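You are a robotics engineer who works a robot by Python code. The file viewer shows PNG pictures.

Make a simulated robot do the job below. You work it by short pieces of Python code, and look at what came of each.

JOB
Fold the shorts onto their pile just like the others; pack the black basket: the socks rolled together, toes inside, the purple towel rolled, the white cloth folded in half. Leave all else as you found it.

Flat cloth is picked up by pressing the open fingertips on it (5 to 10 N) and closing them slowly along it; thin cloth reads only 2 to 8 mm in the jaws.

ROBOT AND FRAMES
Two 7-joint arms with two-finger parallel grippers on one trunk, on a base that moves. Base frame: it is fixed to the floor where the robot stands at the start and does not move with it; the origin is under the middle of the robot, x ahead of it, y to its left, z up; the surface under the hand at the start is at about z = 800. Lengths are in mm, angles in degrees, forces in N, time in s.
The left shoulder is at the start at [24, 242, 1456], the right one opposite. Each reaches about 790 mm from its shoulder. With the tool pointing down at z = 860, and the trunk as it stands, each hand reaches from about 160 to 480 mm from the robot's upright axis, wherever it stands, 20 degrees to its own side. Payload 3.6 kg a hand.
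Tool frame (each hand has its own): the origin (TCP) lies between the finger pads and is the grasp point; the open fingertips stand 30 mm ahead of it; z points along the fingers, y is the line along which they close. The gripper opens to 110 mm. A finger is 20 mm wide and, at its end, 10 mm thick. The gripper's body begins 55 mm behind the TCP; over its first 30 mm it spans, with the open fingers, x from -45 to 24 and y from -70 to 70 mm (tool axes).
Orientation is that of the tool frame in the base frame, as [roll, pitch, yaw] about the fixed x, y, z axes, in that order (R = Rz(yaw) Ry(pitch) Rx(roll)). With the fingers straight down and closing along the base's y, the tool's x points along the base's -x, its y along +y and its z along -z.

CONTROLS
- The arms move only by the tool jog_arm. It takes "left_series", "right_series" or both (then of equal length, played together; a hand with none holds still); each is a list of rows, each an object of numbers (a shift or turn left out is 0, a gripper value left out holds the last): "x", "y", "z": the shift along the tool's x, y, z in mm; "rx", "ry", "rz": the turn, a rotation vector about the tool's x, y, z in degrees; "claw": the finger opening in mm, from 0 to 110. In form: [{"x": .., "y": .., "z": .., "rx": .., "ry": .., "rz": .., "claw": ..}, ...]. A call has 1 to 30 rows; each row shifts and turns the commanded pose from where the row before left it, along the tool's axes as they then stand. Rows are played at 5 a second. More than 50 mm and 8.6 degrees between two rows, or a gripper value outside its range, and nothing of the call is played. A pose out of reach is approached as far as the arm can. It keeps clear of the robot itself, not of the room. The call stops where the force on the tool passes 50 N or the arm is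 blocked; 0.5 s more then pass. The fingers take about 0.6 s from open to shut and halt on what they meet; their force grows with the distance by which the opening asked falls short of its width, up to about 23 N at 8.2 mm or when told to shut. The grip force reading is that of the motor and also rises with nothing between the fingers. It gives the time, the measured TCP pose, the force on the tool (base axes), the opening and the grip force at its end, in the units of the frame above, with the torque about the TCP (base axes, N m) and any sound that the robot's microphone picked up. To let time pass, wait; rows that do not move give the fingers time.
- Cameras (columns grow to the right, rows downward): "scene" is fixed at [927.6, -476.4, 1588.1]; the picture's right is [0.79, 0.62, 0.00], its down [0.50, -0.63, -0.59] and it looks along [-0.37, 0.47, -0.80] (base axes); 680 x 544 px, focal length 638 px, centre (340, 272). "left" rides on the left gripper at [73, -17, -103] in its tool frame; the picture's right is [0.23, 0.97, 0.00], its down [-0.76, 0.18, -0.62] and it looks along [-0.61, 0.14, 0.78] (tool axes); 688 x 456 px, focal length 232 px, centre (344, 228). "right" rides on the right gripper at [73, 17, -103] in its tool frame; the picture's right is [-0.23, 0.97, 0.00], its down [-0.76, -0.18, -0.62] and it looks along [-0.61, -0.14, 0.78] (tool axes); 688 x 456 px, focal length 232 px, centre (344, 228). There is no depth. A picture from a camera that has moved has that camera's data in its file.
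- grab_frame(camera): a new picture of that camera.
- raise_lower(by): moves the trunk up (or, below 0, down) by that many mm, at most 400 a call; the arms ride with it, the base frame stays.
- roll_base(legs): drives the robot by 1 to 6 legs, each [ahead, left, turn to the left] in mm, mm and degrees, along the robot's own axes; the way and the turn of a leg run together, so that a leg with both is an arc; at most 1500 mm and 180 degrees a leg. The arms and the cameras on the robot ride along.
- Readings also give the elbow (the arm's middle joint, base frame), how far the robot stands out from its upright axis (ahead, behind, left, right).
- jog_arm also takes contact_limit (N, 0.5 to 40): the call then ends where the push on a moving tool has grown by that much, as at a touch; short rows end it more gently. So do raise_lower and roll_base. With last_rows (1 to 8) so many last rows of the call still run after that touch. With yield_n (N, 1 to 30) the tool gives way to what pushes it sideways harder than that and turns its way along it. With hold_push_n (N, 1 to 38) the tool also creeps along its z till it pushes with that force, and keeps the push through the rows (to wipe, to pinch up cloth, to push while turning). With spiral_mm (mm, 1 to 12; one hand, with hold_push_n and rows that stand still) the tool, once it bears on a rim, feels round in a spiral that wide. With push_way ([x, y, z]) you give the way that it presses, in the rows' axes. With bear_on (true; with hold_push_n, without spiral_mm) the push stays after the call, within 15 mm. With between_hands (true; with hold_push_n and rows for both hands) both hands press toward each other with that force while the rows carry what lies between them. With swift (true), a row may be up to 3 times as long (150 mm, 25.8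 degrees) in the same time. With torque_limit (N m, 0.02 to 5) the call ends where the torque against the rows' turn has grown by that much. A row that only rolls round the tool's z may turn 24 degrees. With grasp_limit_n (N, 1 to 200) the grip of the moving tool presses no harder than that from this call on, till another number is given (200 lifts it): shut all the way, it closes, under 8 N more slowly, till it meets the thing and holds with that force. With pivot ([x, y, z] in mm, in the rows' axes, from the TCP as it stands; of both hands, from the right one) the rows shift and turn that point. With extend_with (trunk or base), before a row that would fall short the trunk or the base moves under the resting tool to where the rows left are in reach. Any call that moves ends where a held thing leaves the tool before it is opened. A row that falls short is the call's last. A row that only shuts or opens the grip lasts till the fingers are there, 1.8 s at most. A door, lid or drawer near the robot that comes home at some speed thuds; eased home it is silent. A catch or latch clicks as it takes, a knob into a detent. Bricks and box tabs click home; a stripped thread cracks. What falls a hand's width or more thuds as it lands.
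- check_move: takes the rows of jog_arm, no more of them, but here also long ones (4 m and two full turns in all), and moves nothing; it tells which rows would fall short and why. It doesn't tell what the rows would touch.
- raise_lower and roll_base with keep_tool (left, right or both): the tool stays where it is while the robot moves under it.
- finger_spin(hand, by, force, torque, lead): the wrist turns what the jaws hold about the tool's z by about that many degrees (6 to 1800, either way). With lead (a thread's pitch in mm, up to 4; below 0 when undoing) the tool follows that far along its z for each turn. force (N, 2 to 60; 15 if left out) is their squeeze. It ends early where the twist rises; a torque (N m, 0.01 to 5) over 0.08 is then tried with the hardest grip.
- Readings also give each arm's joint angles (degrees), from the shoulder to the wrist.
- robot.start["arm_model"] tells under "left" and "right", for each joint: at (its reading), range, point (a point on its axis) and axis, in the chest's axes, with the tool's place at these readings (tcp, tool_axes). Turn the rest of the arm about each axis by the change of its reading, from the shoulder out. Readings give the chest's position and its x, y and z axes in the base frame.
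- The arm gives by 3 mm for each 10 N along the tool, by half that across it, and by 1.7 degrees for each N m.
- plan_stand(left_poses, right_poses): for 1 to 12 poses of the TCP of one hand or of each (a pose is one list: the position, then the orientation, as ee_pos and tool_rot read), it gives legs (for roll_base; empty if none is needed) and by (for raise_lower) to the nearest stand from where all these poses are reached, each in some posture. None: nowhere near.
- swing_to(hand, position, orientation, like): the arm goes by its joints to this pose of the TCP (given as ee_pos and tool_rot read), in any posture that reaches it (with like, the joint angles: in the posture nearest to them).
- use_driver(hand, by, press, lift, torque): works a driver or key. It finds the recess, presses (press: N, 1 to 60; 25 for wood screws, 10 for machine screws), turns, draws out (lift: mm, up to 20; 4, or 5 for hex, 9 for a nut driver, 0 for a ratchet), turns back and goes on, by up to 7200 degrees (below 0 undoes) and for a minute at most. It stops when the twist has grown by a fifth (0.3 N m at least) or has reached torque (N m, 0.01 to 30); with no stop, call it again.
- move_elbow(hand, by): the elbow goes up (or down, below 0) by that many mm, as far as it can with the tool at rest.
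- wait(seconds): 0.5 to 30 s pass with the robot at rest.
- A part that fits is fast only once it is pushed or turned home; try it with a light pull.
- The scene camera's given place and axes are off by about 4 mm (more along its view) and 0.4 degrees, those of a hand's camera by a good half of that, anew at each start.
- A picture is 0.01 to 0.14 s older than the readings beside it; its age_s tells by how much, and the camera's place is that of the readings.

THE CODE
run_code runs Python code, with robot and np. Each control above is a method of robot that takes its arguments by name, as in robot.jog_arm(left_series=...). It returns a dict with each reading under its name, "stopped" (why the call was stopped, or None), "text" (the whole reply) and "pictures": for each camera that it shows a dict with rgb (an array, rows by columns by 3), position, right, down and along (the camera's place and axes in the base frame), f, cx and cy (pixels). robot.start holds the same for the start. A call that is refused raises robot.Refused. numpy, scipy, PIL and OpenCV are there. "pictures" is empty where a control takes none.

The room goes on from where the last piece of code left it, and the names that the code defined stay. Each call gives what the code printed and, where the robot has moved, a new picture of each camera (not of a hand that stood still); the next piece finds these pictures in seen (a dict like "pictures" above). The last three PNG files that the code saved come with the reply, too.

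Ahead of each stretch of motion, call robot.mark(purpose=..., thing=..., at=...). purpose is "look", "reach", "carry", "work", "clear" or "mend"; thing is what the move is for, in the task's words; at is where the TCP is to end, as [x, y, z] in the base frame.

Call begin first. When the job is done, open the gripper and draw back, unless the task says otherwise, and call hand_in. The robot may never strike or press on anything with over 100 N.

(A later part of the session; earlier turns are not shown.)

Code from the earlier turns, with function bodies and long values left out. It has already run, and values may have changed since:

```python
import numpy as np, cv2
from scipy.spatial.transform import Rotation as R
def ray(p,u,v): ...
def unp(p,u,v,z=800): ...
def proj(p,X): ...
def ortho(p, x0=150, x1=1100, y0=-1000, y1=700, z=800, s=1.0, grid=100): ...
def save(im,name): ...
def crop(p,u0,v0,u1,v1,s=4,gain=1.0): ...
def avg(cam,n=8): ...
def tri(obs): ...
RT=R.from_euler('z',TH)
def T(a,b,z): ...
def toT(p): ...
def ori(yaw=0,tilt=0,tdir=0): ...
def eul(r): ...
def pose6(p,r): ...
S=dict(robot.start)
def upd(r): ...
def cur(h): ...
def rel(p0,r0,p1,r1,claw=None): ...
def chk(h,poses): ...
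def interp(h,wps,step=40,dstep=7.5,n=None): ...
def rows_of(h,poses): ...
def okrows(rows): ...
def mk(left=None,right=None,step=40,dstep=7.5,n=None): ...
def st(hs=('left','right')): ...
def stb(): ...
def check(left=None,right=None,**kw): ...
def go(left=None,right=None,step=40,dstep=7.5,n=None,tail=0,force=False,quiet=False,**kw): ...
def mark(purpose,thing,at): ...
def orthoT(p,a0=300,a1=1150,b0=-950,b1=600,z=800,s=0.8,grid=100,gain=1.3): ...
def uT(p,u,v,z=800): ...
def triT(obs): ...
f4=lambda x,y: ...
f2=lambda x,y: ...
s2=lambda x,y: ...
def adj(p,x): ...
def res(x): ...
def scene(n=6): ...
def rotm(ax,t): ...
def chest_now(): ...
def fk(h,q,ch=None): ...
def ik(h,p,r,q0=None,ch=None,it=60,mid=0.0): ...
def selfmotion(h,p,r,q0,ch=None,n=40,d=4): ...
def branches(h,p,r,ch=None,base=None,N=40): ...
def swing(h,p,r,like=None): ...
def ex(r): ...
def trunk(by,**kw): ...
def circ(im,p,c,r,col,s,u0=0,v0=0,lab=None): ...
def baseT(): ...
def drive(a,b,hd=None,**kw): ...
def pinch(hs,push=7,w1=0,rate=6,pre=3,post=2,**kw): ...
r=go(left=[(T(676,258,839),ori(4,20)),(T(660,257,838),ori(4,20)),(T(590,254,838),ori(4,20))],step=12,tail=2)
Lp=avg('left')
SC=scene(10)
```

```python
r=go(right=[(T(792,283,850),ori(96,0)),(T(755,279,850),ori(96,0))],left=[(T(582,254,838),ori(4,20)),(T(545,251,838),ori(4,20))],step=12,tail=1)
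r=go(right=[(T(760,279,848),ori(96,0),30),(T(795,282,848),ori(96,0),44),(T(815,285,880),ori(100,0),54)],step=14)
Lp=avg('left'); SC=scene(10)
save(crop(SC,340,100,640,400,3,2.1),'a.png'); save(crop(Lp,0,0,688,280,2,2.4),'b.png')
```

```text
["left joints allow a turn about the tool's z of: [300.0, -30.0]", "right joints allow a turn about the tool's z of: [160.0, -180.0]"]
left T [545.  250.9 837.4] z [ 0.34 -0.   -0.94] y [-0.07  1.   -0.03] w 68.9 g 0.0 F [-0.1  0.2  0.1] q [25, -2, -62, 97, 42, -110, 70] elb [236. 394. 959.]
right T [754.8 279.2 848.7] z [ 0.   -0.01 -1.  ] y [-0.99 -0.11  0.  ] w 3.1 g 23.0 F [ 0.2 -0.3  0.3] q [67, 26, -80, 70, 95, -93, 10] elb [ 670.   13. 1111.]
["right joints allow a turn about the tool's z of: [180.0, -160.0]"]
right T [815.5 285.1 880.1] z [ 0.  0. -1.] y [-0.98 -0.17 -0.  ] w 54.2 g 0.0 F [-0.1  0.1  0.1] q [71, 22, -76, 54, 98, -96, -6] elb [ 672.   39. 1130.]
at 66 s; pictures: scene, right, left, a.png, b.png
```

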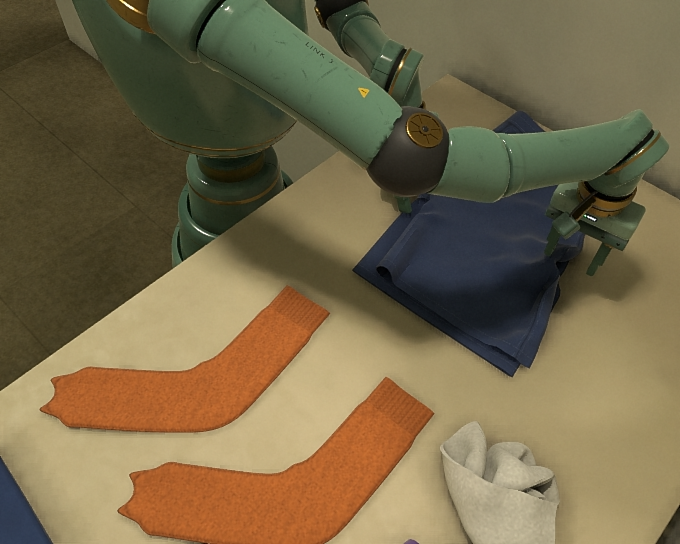

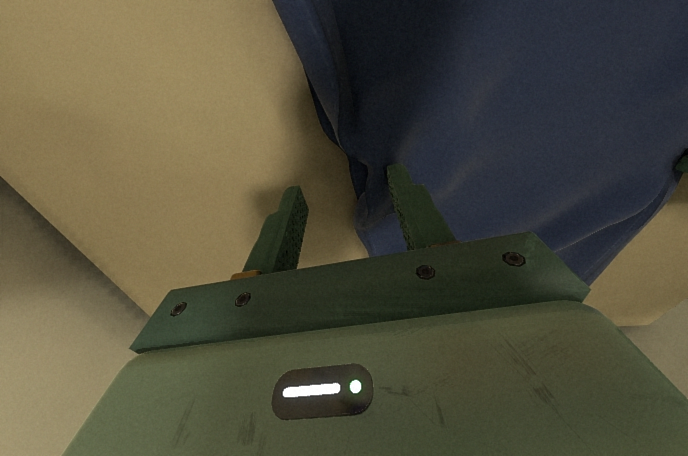

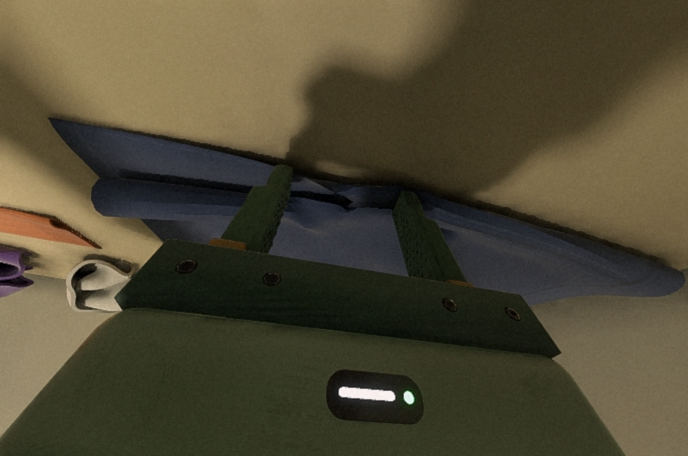

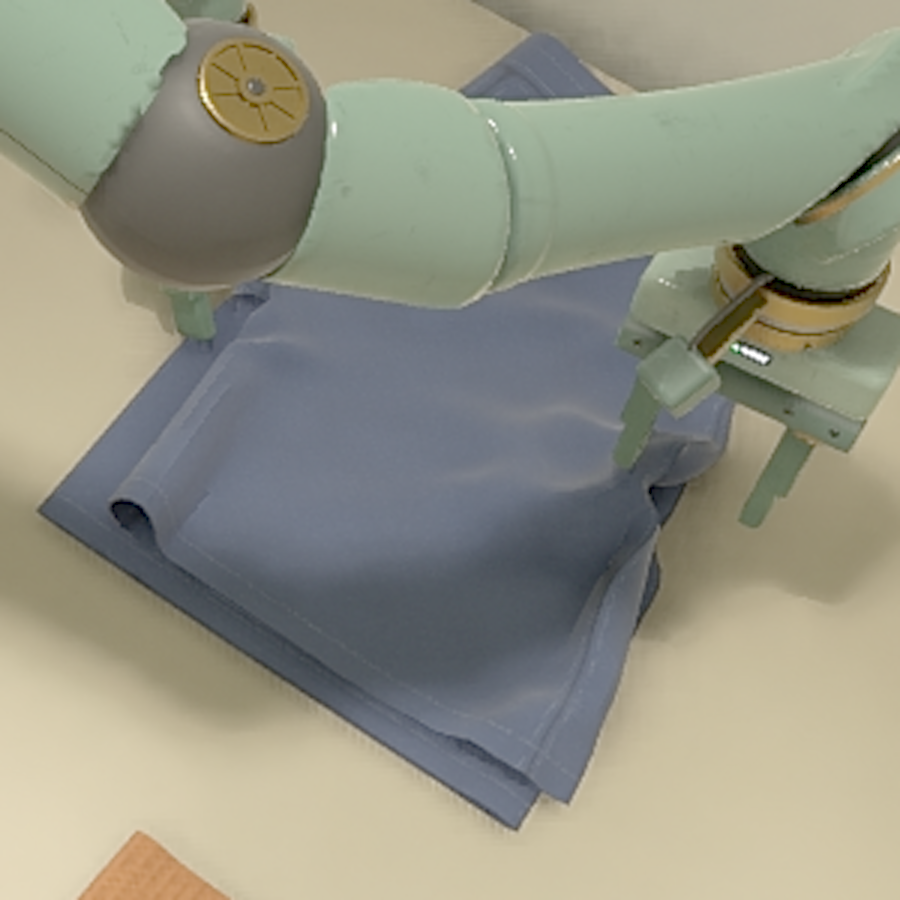

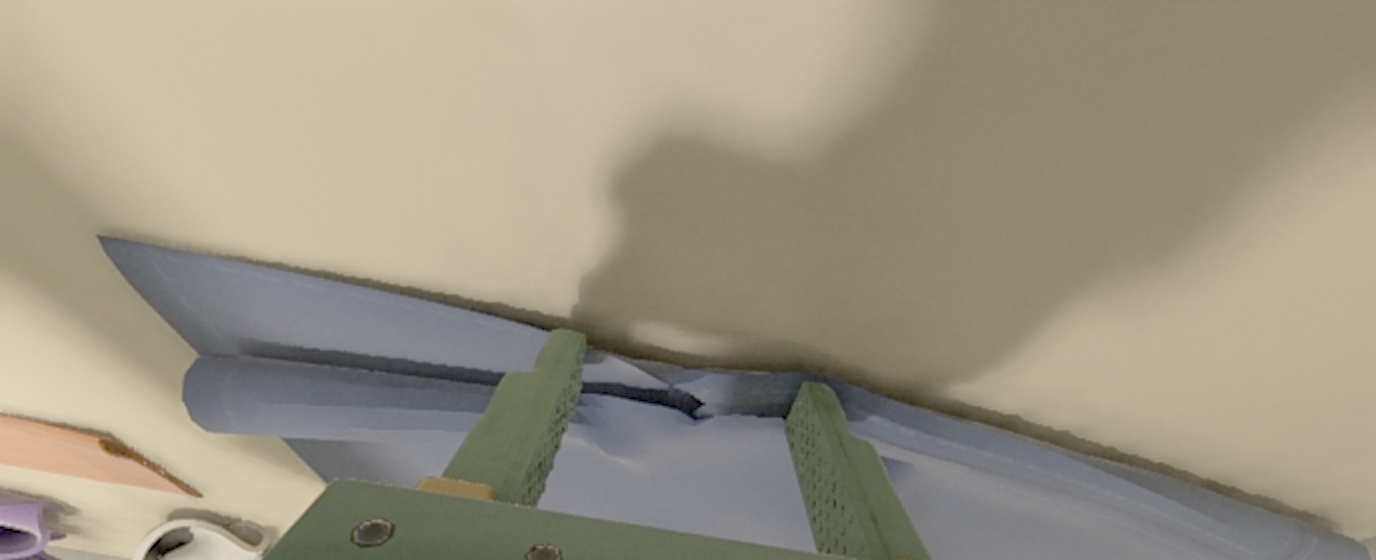

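```python
hi=uT(SC,340+38/3,100+511/3,804); ho=uT(SC,340+516/3,100+829/3,804); print(hi,ho,np.degrees(np.arctan2(*(ho-hi)[1::-1])))
mark('reach','the shorts (cross-fold line)',T(770,290,905))
r=go(left=[(T(550,255,865),ori(4,15),80),(T(588,272,905),ori(4,0),80)],right=[(T(778,290,915),ori(184,0),80)],step=25)
Lp=avg('left'); Rp=avg('right'); SC=scene(10)
save(orthoT(SC,500,920,30,600,z=812,s=2,grid=50,gain=2.1),'a.png'); save(orthoT(Lp,500,920,30,600,z=812,s=2,grid=50,gain=2.3),'b.png'); save(orthoT(Rp,500,920,30,600,z=812,s=2,grid=50,gain=2.3),'c.png')
```

```text
[577.9  74.  804. ] [858.6  98.1 804. ] 4.907197507015399
["left joints allow a turn about the tool's z of: [260.0, -20.0]", "right joints allow a turn about the tool's z of: [250.0, -90.0]"]
left T [588.4 272.1 904.9] z [-0.  0. -1.] y [-0.07  1.    0.  ] w 79.9 g 0.2 F [-0.   0.1  0. ] q [42, -14, -54, 79, 79, -144, 87] elb [ 332.  382. 1018.]
right T [777.8 289.5 915.1] z [-0.  0. -1.] y [ 0.07 -1.   -0.  ] w 80.3 g 0.1 F [0.2 0.6 0.1] q [71, 27, -74, 70, 101, -104, -76] elb [ 680.   17. 1134.]
at 69 s; pictures: scene, right, left, a.png, b.png, c.png
```

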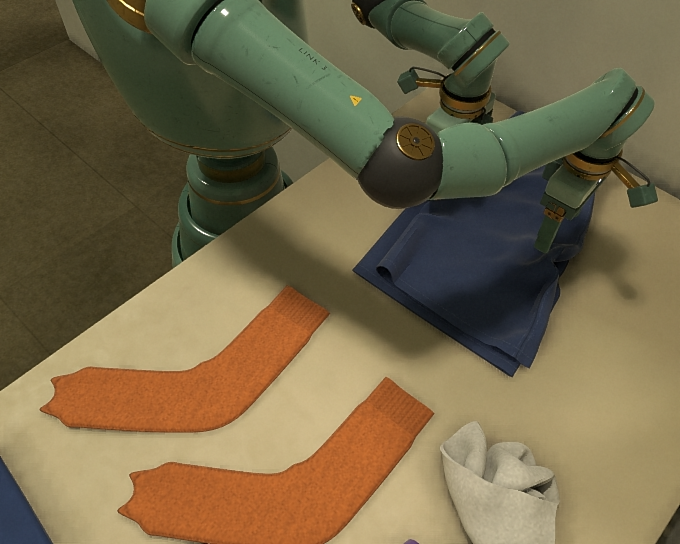

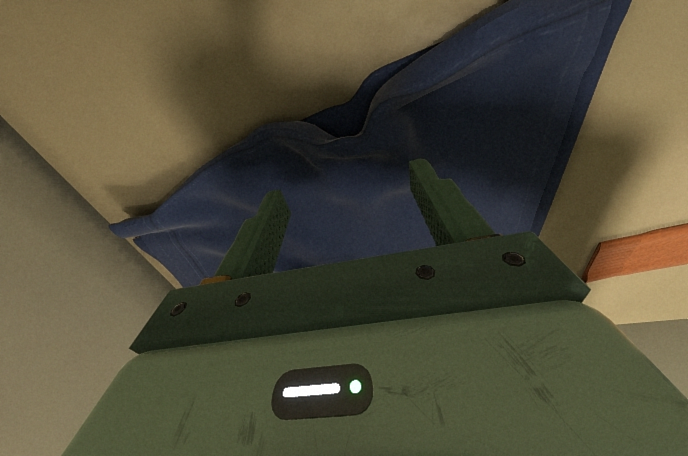

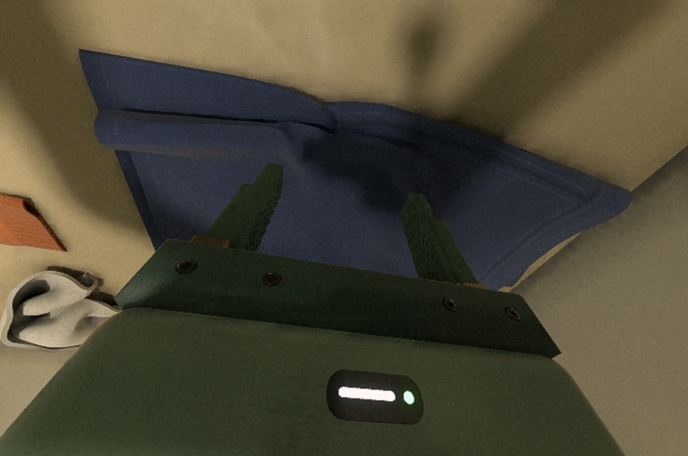

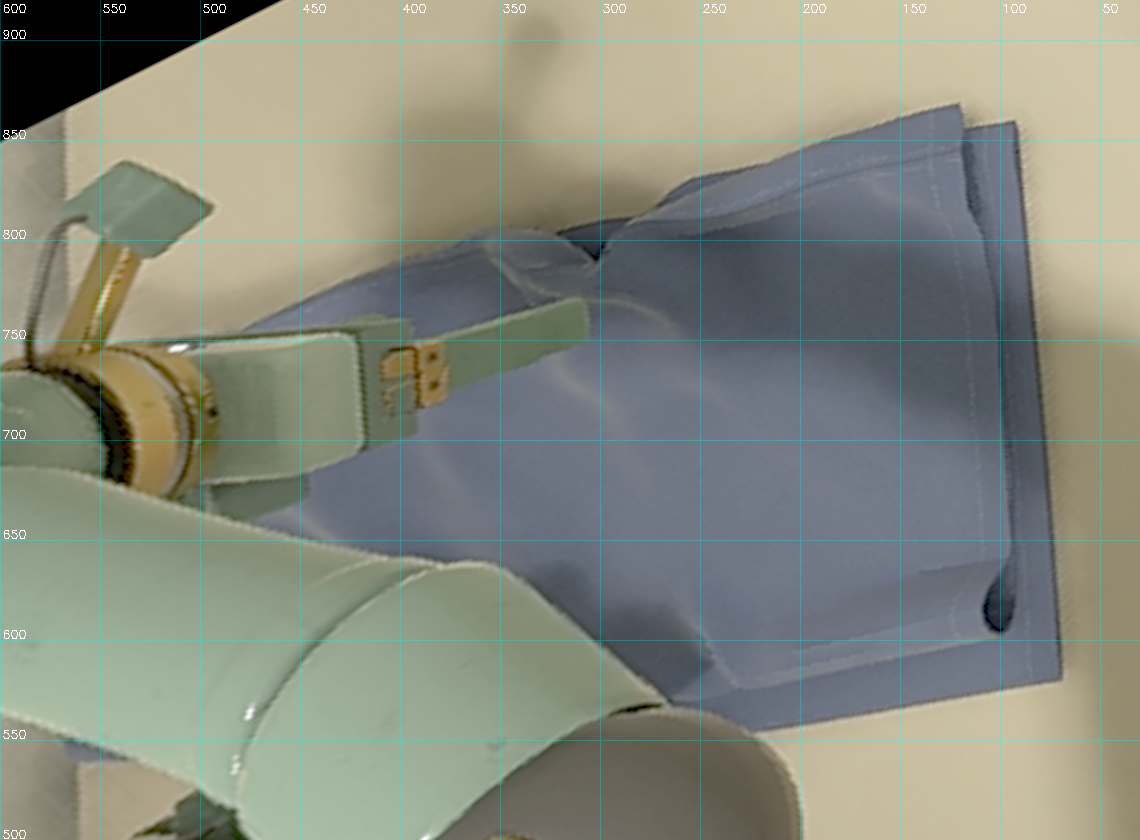

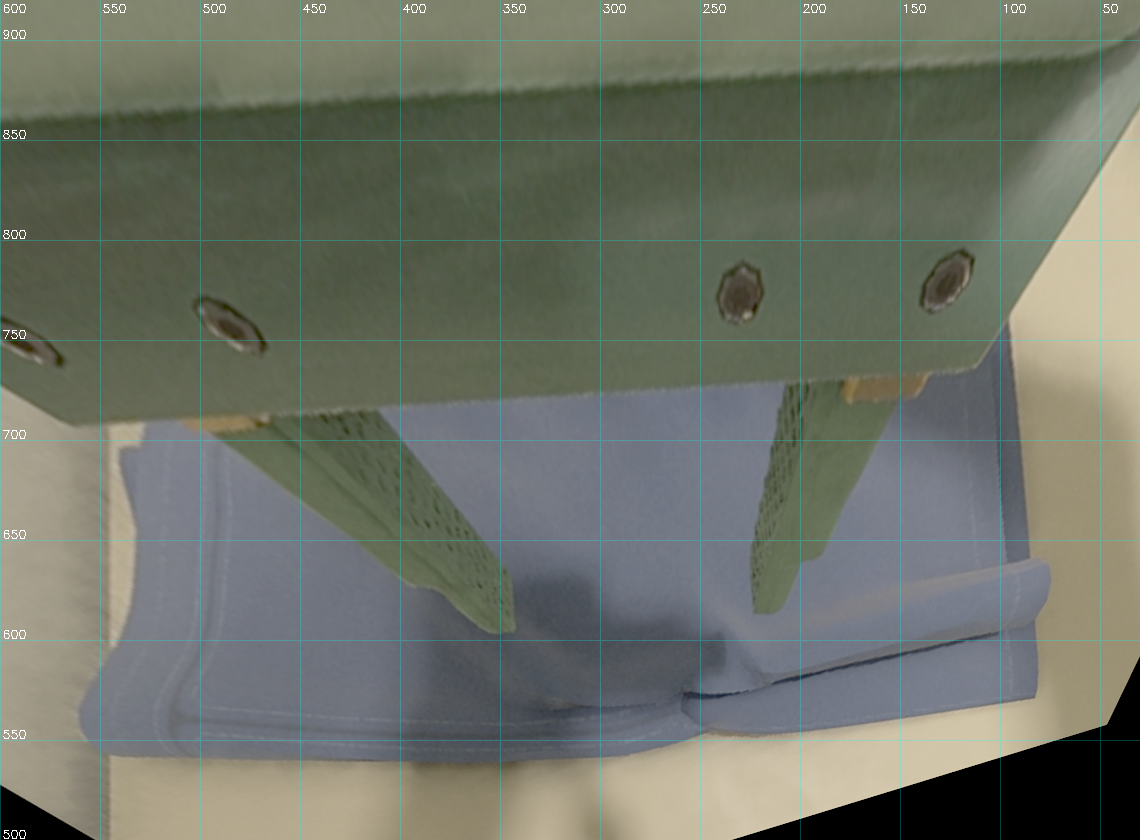

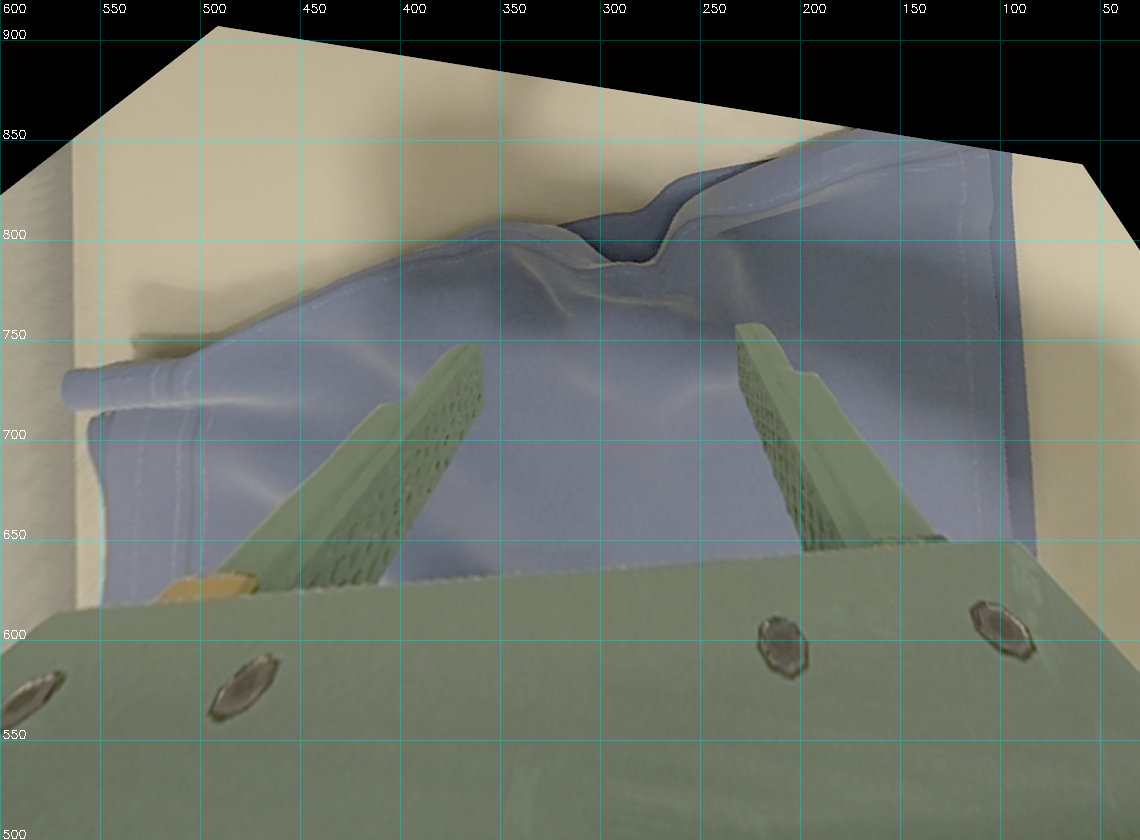

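```python
mark('reach','the shorts (cross-fold line)',T(776,293,840))
r=go(left=[(T(598,278,848),ori(5,0),80)],right=[(T(776,293,853),ori(185,0),80)],step=22)
r=upd(robot.jog_arm(left_series=[{'z':3}]*2+[{'x':0}]*4,right_series=[{'z':3}]*2+[{'x':0}]*4,hold_push_n=8)); ex(r); st()
r=pinch(['left','right'],push=8,pre=0,rate=7)
Lp=avg('left'); Rp=avg('right'); SC=scene(10)
save(crop(Lp,100,50,600,280,2,2.4),'a.png'); save(crop(Rp,100,30,600,280,2,2.4),'b.png')
```

```text
["left joints allow a turn about the tool's z of: [250.0, -40.0]", "right joints allow a turn about the tool's z of: [250.0, -80.0]"]
left T [597.8 278.2 848.3] z [ 0. -0. -1.] y [-0.08  1.   -0.  ] w 79.9 g 0.0 F [-0.1  0.1  0.2] q [43, -12, -59, 70, 69, -122, 73] elb [ 332.  395. 1020.]
right T [775.9 293.  852.3] z [ 0.   -0.01 -1.  ] y [ 0.09 -1.    0.01] w 80.3 g 0.0 F [-0.2  0.5 -0.3] q [66, 22, -74, 61, 93, -96, -84] elb [ 663.   34. 1106.]
left T [597.8 277.9 831.5] z [ 0.01 -0.   -1.  ] y [-0.09  1.   -0.  ] w 80.0 g 0.2 F [-0.7  1.2  7.5] q [43, -12, -60, 66, 66, -117, 70] elb [ 331.  392. 1019.]
right T [776.2 293.2 838.2] z [ 0.  0. -1.] y [ 0.09 -1.    0.  ] w 80.2 g 0.1 F [-0.  -1.5  8.1] q [65, 21, -74, 58, 91, -93, -87] elb [ 659.   40. 1100.]
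left T [598.  277.1 832.1] z [ 0.01 -0.01 -1.  ] y [-0.08  1.   -0.01] w 8.8 g 23.0 F [ 1.2 -0.2  7.7] q [43, -12, -60, 67, 66, -117, 70] elb [ 330.  393. 1018.]
right T [774.9 294.  838.5] z [ 0.  0. -1.] y [ 0.08 -1.    0.  ] w 8.2 g 16.2 F [-1.4 -0.   8.2] q [65, 21, -74, 58, 91, -94, -86] elb [ 659.   38. 1100.]
at 74 s; pictures: scene, right, left, a.png, b.png
```

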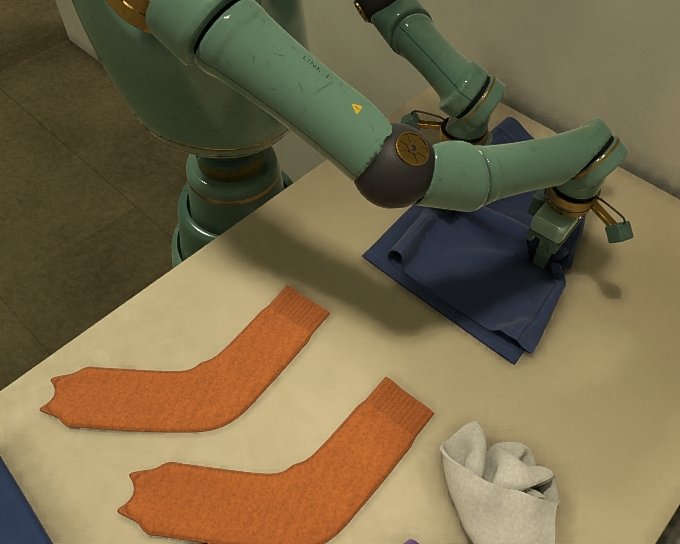

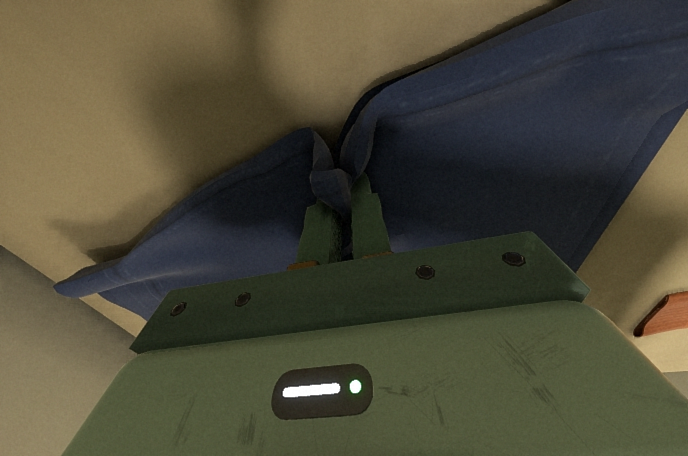

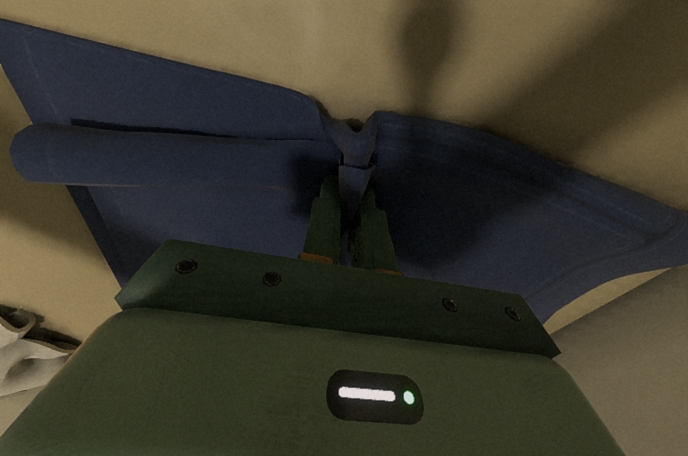

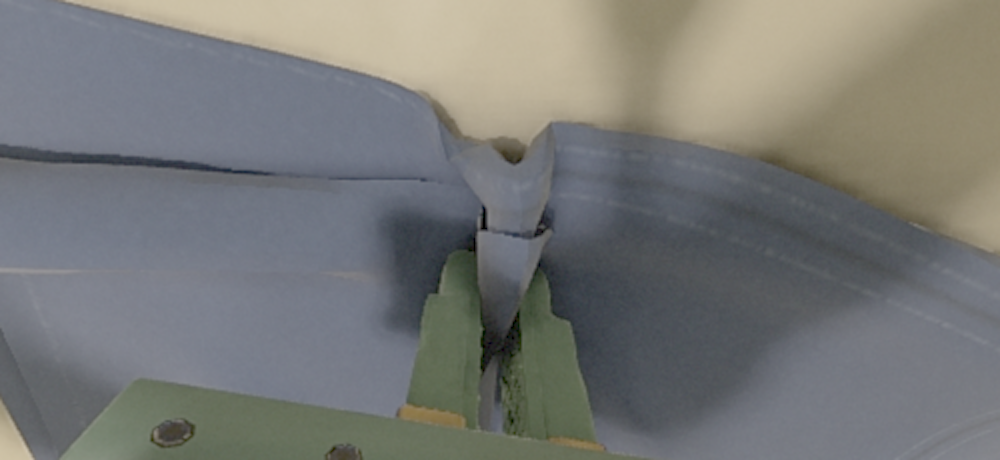

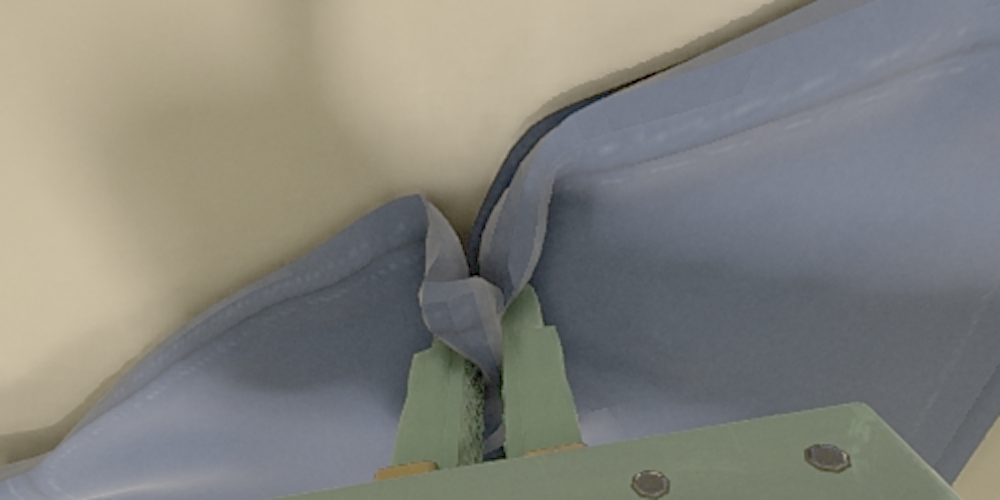

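```python
mark('carry','the shorts',T(775,293,1140))
r=go(left=[(T(597,277,930),ori(5,0))],right=[(T(777,293,935),ori(185,0))],step=18)
Lp=avg('left'); Rp=avg('right'); SC=scene(10)
save(crop(SC,340,100,640,400,3,2.1),'a.png')
```

```text
["left joints allow a turn about the tool's z of: [260.0, -80.0]", "right joints allow a turn about the tool's z of: [250.0, -100.0]"]
left T [598.2 277.8 925.7] z [-0.01 -0.   -1.  ] y [-0.08  1.   -0.  ] w 8.4 g 22.1 F [ 1.8  0.5 -1.3] q [53, -10, -63, 78, 91, -137, 91] elb [ 357.  423. 1054.]
right T [777.9 291.9 931.9] z [ 0. -0. -1.] y [ 0.08 -1.    0.  ] w 7.1 g 13.9 F [-2.   0.1 -0.9] q [72, 26, -73, 71, 103, -107, -75] elb [ 682.   20. 1141.]
at 76 s; pictures: scene, right, left, a.png
```

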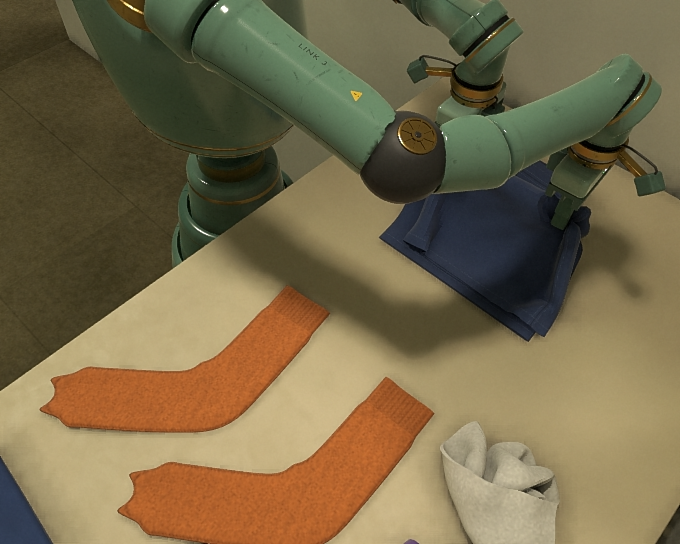

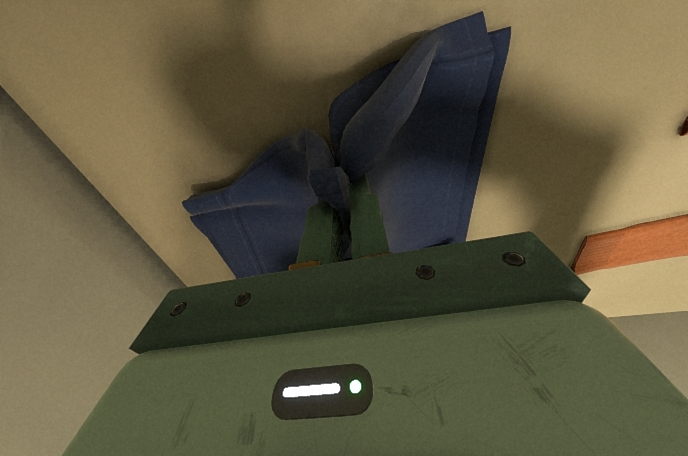

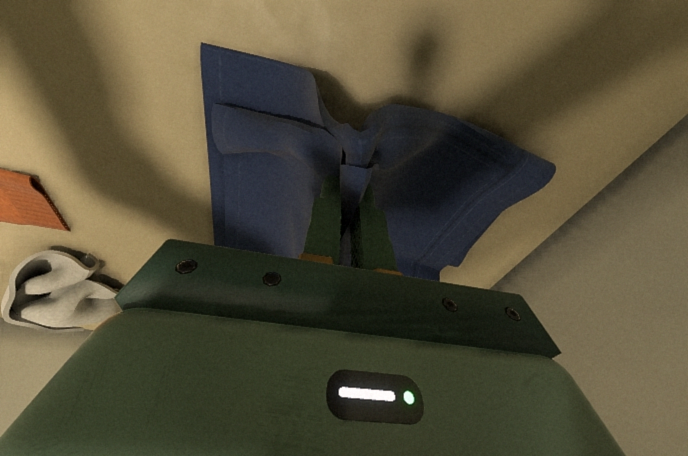

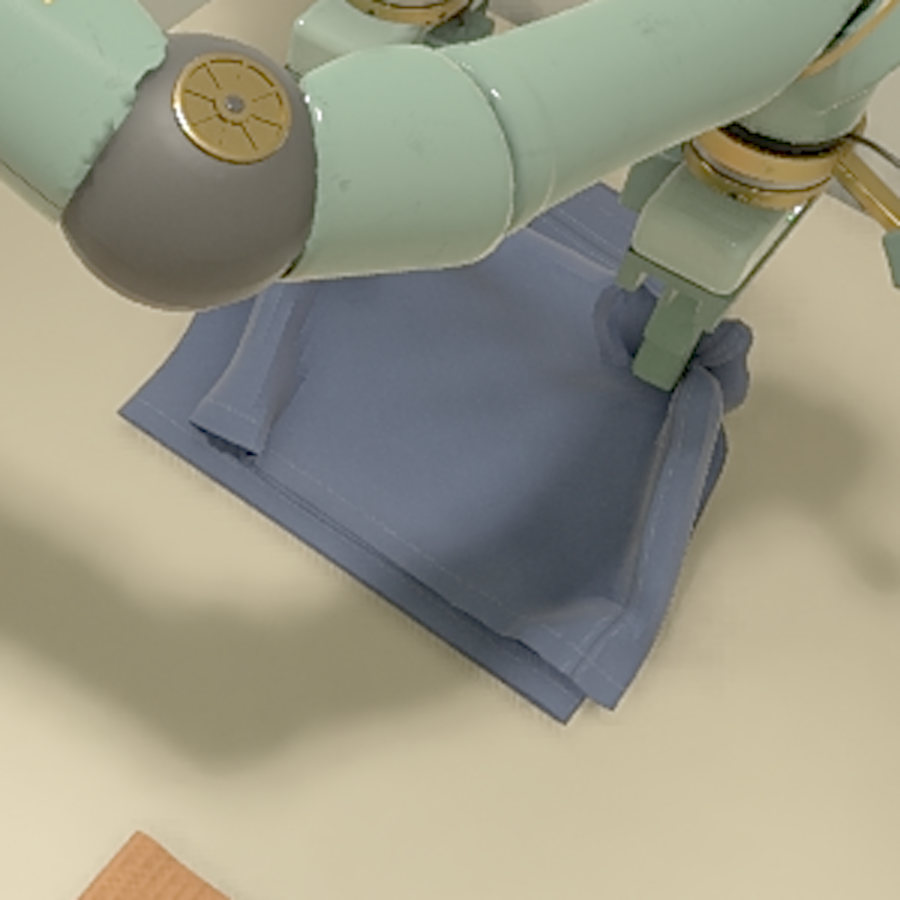

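```python
trunk(215)
SC=scene(10); save(crop(SC,340,0,680,400,3,2.1),'a.png')
```

```text
left T [ 598.2  278.6 1139.9] z [-0.  0. -1.] y [-0.09  1.    0.  ] w 8.4 g 22.4 F [ 2.1  0.2 -1.4] q [63, -7, -79, 70, 98, -114, 82] elb [ 358.  441. 1329.]
right T [ 778.3  292.2 1145.5] z [-0. -0. -1.] y [ 0.09 -1.    0.  ] w 7.1 g 13.2 F [-2.3  0.2 -1.1] q [65, 19, -62, 58, 96, -112, -82] elb [ 641.   38. 1344.]
base [210.8 128.7   0. ] hd 34.4 chest [ 216.  131. 1464.] bow 0.6 trunk [-578.0, 185.0] out [640.0, 320.0, 300.0, 400.0] t 79.2
at 80 s; pictures: scene, right, left, a.png
```

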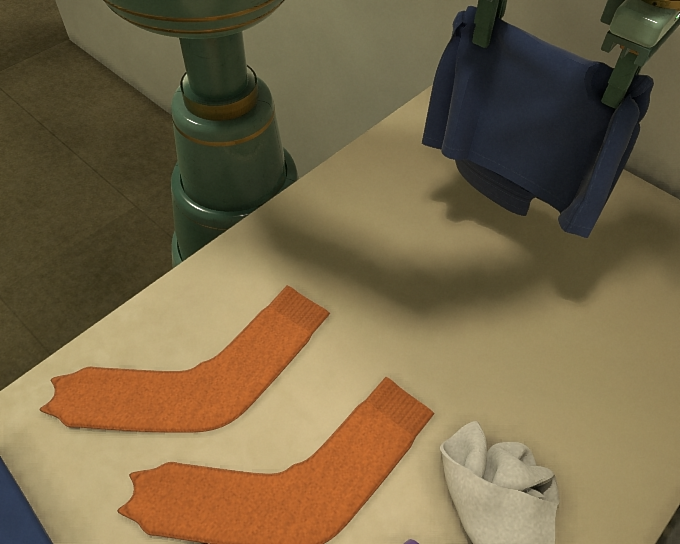

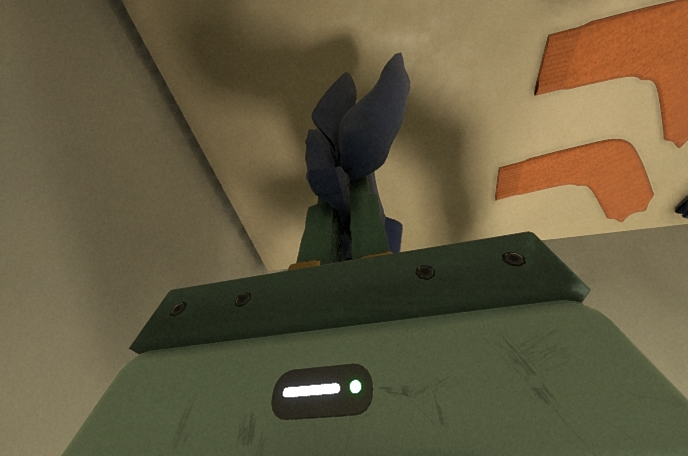

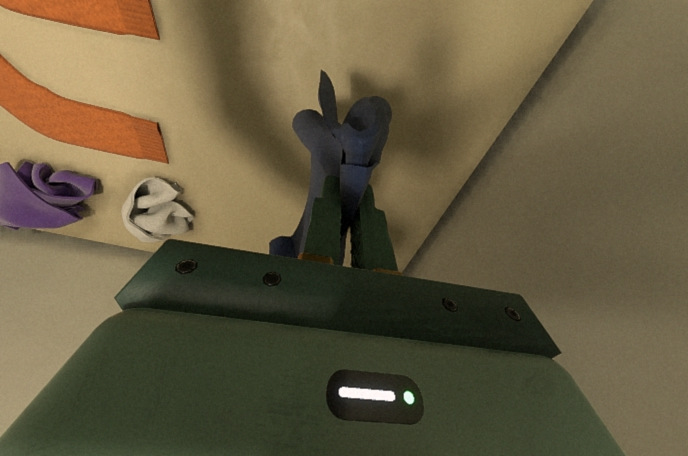

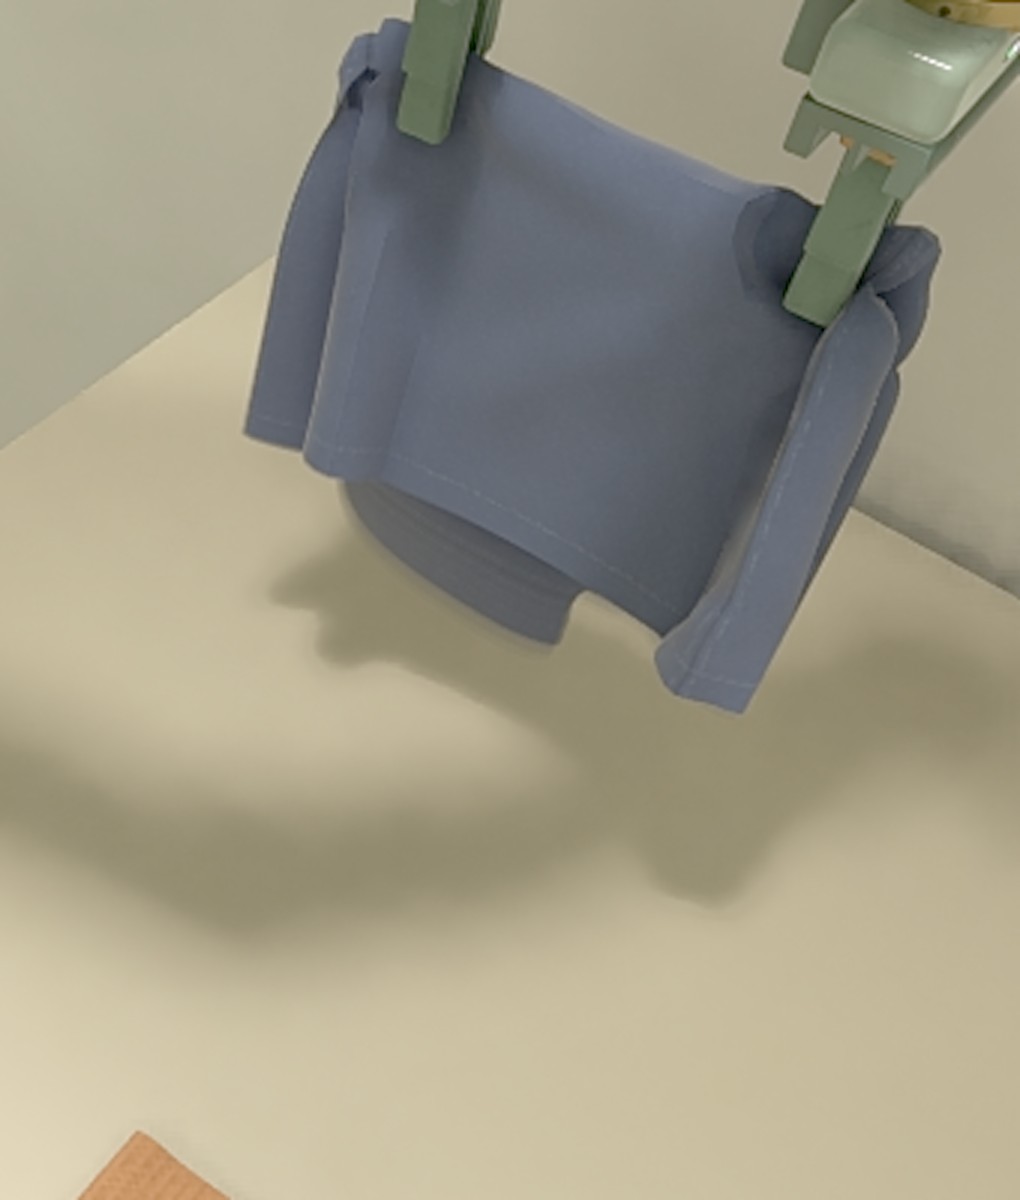

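```python
pl,_=cur('left'); pr,_=cur('right'); u=(pr-pl); u[2]=0; u/=np.linalg.norm(u); nrm=np.array([-u[1],u[0],0])
def onplane(p,uu,vv,P0,n):
    o,d=ray(p,uu,vv); t=((P0-o)@n)/(d@n); return o+t*d
for nm,(x,y),off in [('hem in',(243,433),-15),('hem top in',(330,477),-30),('hem out',(742,712),-35),('hem mid',(500,535),-10),('waist out',(553,648),10),('waist mid',(420,590),15),('apex',(560,95),0)]:
    X=onplane(SC,340+x/3,y/3,pl+nrm*off,nrm); print(nm,round((X-pl)@u),round(X[2]-(pl[2]+pr[2])/2))
AX=-4.1; ux=np.array([np.cos(np.radians(AX)),np.sin(np.radians(AX))]); uy=np.array([-ux[1],ux[0]])
def laypose(h,s,ztip,tilt):
    """s: distance of the fingertips from the pile's fold line"""
    c=np.array([430,-444])+ux*s+uy*(-58 if h=='left' else -58-178)
    r=ori(AX+(-90 if h=='left' else 90),tilt,AX)
    return T(c[0],c[1],ztip+(0 if h=='left' else 5))-r.apply([0,0,30]),r
LAY=[(255,1072,28),(135,965,38),(32,845,50)]
print(robot.plan_stand(left_poses=[pose6(*laypose('left',*k)) for k in LAY],right_poses=[pose6(*laypose('right',*k)) for k in LAY])['text'])
def chestAt(a,b,hd,z):
    bow=np.radians(np.interp(z,[1250,1295,1456,1650],[5.6,3.95,0.67,0])); C=(RT*R.from_euler('z',hd,degrees=True)*R.from_euler('y',bow)).as_matrix()
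    fw=4+362*np.sin(bow); return T(a+fw*np.cos(np.radians(hd)),b+fw*np.sin(np.radians(hd)),z),C
for stand in [(70,-380,-15,1385),(40,-400,-15,1385),(40,-440,-10,1385)]:
    ch=chestAt(*stand); print(stand)
    for h in('left','right'):
        q=[50,0,-40,60,60,-90,0] if h=='left' else [50,10,-20,60,60,-90,-30]
        for k in LAY:
            q,err,pts=ik(h,*laypose(h,*k),q,ch); print(' ',h,q.round(),round(err,1),toT(pts[3]).round(),toT(pts[5]).round())
```

```text
hem in -58 -223
hem top in 3 -205
hem out 228 -204
hem mid 87 -205
waist out 125 -275
waist mid 45 -292
apex 53 10
legs: [[-375.0, -450.0, 0.0], [0.0, 0.0, -30.0]]
by: -100.0
(70, -380, -15, 1385)
  left [  60.   -4.  -52.   57.   50. -102.   -3.] 0.0 [ 419. -272. 1237.] [ 577. -513. 1266.]
  left [  39.    2.  -67.   80.   29. -101.   17.] 0.0 [ 355. -221. 1142.] [ 425. -502. 1138.]
  left [ 26.  -2. -84.  66.  -0. -91.  39.] 0.0 [ 281. -226. 1101.] [ 290. -492.  986.]
  right [ 54.   9. -32.  65.  54. -96. -47.] 0.2 [ 284. -724. 1211.] [ 565. -690. 1271.]
  right [ 23.  23. -34.  96.  37. -77. -43.] 0.1 [ 136. -761. 1119.] [ 413. -679. 1143.]
  right [ -2.  25. -33.  92.  -4. -35. -39.] 0.3 [  15. -738. 1094.] [ 277. -670.  992.]
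(40, -400, -15, 1385)
  left [ 63.  -3. -51.  52.  49. -96.  -9.] 0.0 [ 398. -286. 1248.] [ 577. -513. 1266.]
  left [ 40.   5. -64.  79.  29. -97.  12.] 0.0 [ 334. -227. 1146.] [ 425. -502. 1138.]
  left [ 26.   2. -81.  68.  -2. -86.  35.] 0.0 [ 261. -228. 1101.] [ 290. -492.  986.]
  right [ 60.   4. -34.  52.  51. -89. -51.] 0.0 [ 279. -720. 1237.] [ 565. -690. 1271.]
  right [ 28.  19. -37.  89.  35. -76. -42.] 0.0 [ 137. -765. 1124.] [ 413. -679. 1143.]
  right [  4.  22. -37.  87.  -5. -38. -35.] 0.2 [  17. -750. 1090.] [ 277. -670.  992.]
(40, -440, -10, 1385)
  left [ 62.  -3. -52.  53.  50. -95. -13.] 0.0 [ 385. -298. 1246.] [ 577. -513. 1266.]
  left [ 39.   6. -65.  82.  29. -95.   8.] 0.0 [ 316. -234. 1143.] [ 425. -502. 1138.]
  left [ 25.   5. -81.  73.  -5. -83.  30.] 0.0 [ 241. -229. 1097.] [ 290. -492.  986.]
  right [ 55.   7. -33.  63.  51. -96. -41.] 0.1 [ 288. -754. 1214.] [ 565. -690. 1271.]
  right [ 25.  21. -38.  95.  32. -80. -33.] 0.1 [ 151. -800. 1118.] [ 413. -679. 1143.]
  right [  1.  23. -40.  91. -13. -44. -21.] 0.2 [  33. -791. 1090.] [ 277. -670.  992.]
at 82 s; pictures: scene
```

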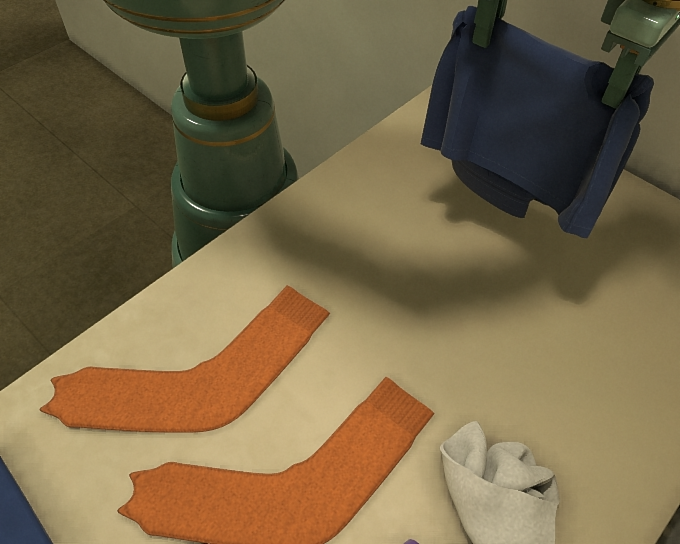

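```python
mark('carry','the shorts',laypose('left',255,1160,28)[0])
drive(45,-385,-15)
def pair(c,ang,z,tilt,sep=178):
    d=np.array([np.cos(np.radians(ang)),np.sin(np.radians(ang))]); out=[]
    for h,k in(('left',-.5),('right',.5)):
        xy=np.array(c)+k*sep*d; out.append((T(xy[0],xy[1],z+(0 if h=='left' else 5)),ori(ang+(0 if h=='left' else 180),tilt,ang+90)))
    return out
pl=toT(cur('left')[0]); pr=toT(cur('right')[0]); c0=(pl[:2]+pr[:2])/2; an0=np.degrees(np.arctan2(*(pr-pl)[1::-1])); print(c0,an0)
```

```text
left T [ 417.1 -586.7 1141. ] z [-0.  0. -1.] y [0.69 0.73 0.  ] w 8.2 g 21.7 F [ 0.7 -0.7 -1.7] q [63, -7, -79, 70, 98, -114, 82] elb [ 381. -299. 1330.]
right T [ 546.9 -712.5 1146.7] z [-0.  0. -1.] y [-0.69 -0.73 -0.  ] w 7.0 g 12.4 F [-0.8  0.9 -0.9] q [65, 19, -62, 57, 96, -112, -82] elb [ 266. -778. 1344.]
base [  51.4 -392.4    0. ] hd -14.2 chest [  53. -398. 1464.] bow 0.6 trunk [-578.0, 185.0] out [640.0, 320.0, 300.0, 400.0] t 86.2
[ 481.98827899 -649.63659951] -44.09835967794782
at 86 s; pictures: scene, right, left
```

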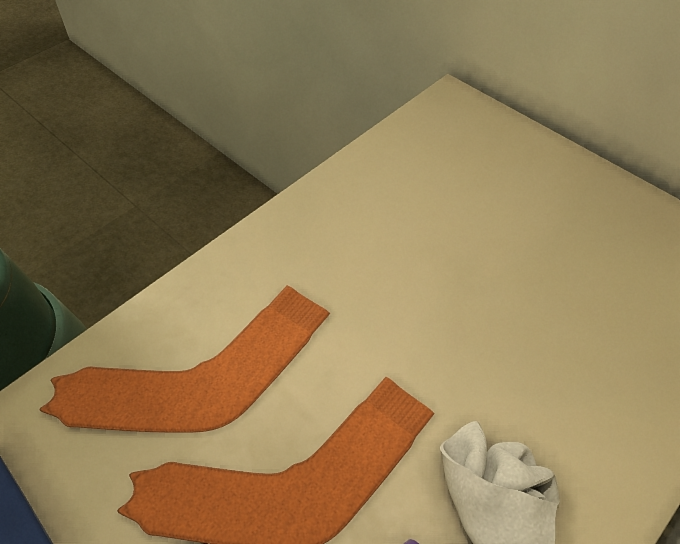

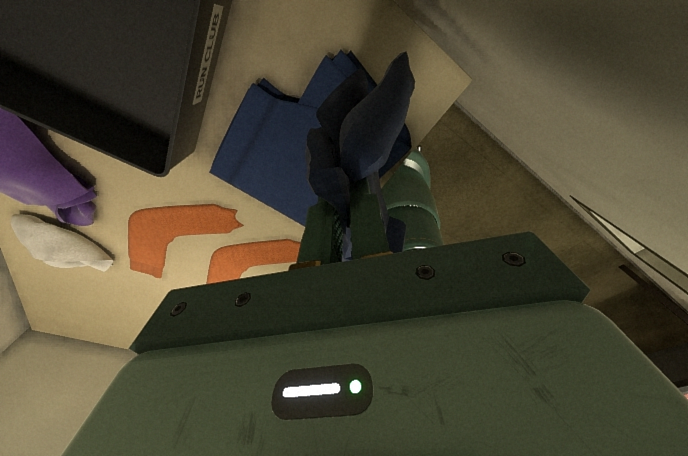

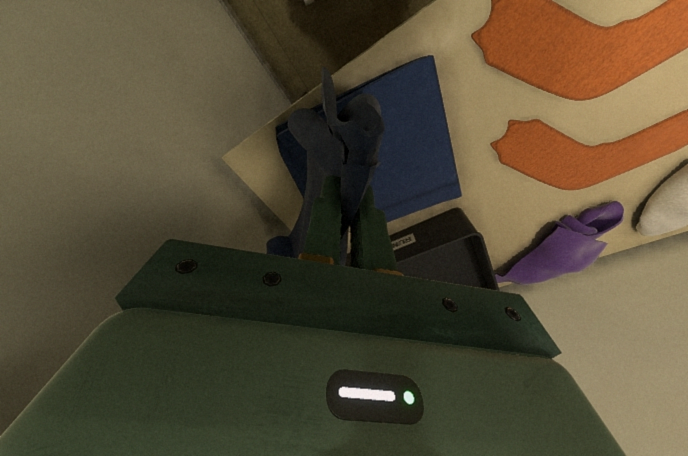

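```python
(pe,_),(pe2,_)=laypose('left',250,1160,28),laypose('right',250,1160,28); ce=(toT(pe)[:2]+toT(pe2)[:2])/2; ze=pe[2]
W=[pair(c0+(ce-c0)*f,an0+(AX-90-an0)*f,1141+(ze-1141)*f,28*f,sep=180-2*f) for f in np.linspace(0,1,7)[1:]]
print(check([w[0] for w in W],[w[1] for w in W]))
r=go([w[0] for w in W[:3]],[w[1] for w in W[:3]],step=22,dstep=5)
if toT(S['right_elbow'])[1]>-795:
    r=go([w[0] for w in W[3:]],[w[1] for w in W[3:]],step=22,dstep=5)
Lp=avg('left'); Rp=avg('right')
save(crop(Lp,100,0,600,280,2,2.4),'a.png'); save(crop(Rp,100,0,600,280,2,2.4),'b.png')
```

```text
every row is in reach
["left joints allow a turn about the tool's z of: [210.0, -130.0]", "right joints allow a turn about the tool's z of: [240.0, -100.0]"]
left T [ 538.2 -543.8 1163.8] z [ 0.22  0.09 -0.97] y [0.91 0.35 0.24] w 8.2 g 21.0 F [ 0.2 -0.9 -1.9] q [69, -4, -78, 60, 88, -113, 44] elb [ 401. -287. 1357.]
right T [ 601.3 -711.4 1168.6] z [ 0.23  0.09 -0.97] y [-0.91 -0.34 -0.24] w 7.0 g 13.4 F [-0.1  1.9 -0.5] q [66, 18, -58, 54, 87, -96, -68] elb [ 272. -773. 1350.]
["left joints allow a turn about the tool's z of: [170.0, -180.0]", "right joints allow a turn about the tool's z of: [250.0, -130.0]"]
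left T [ 660.6 -518.9 1187.1] z [ 0.47 -0.03 -0.88] y [ 0.88 -0.06  0.47] w 8.0 g 21.2 F [-0.2 -0.4 -1.7] q [73, 0, -78, 50, 70, -88, -2] elb [ 414. -270. 1376.]
right T [ 647.9 -695.9 1191.1] z [ 0.47 -0.03 -0.88] y [-0.88  0.06 -0.47] w 7.0 g 13.2 F [ 0.5  1.2 -0.9] q [66, 15, -59, 57, 69, -82, -42] elb [ 277. -760. 1349.]
at 93 s; pictures: scene, right, left, a.png, b.png
```

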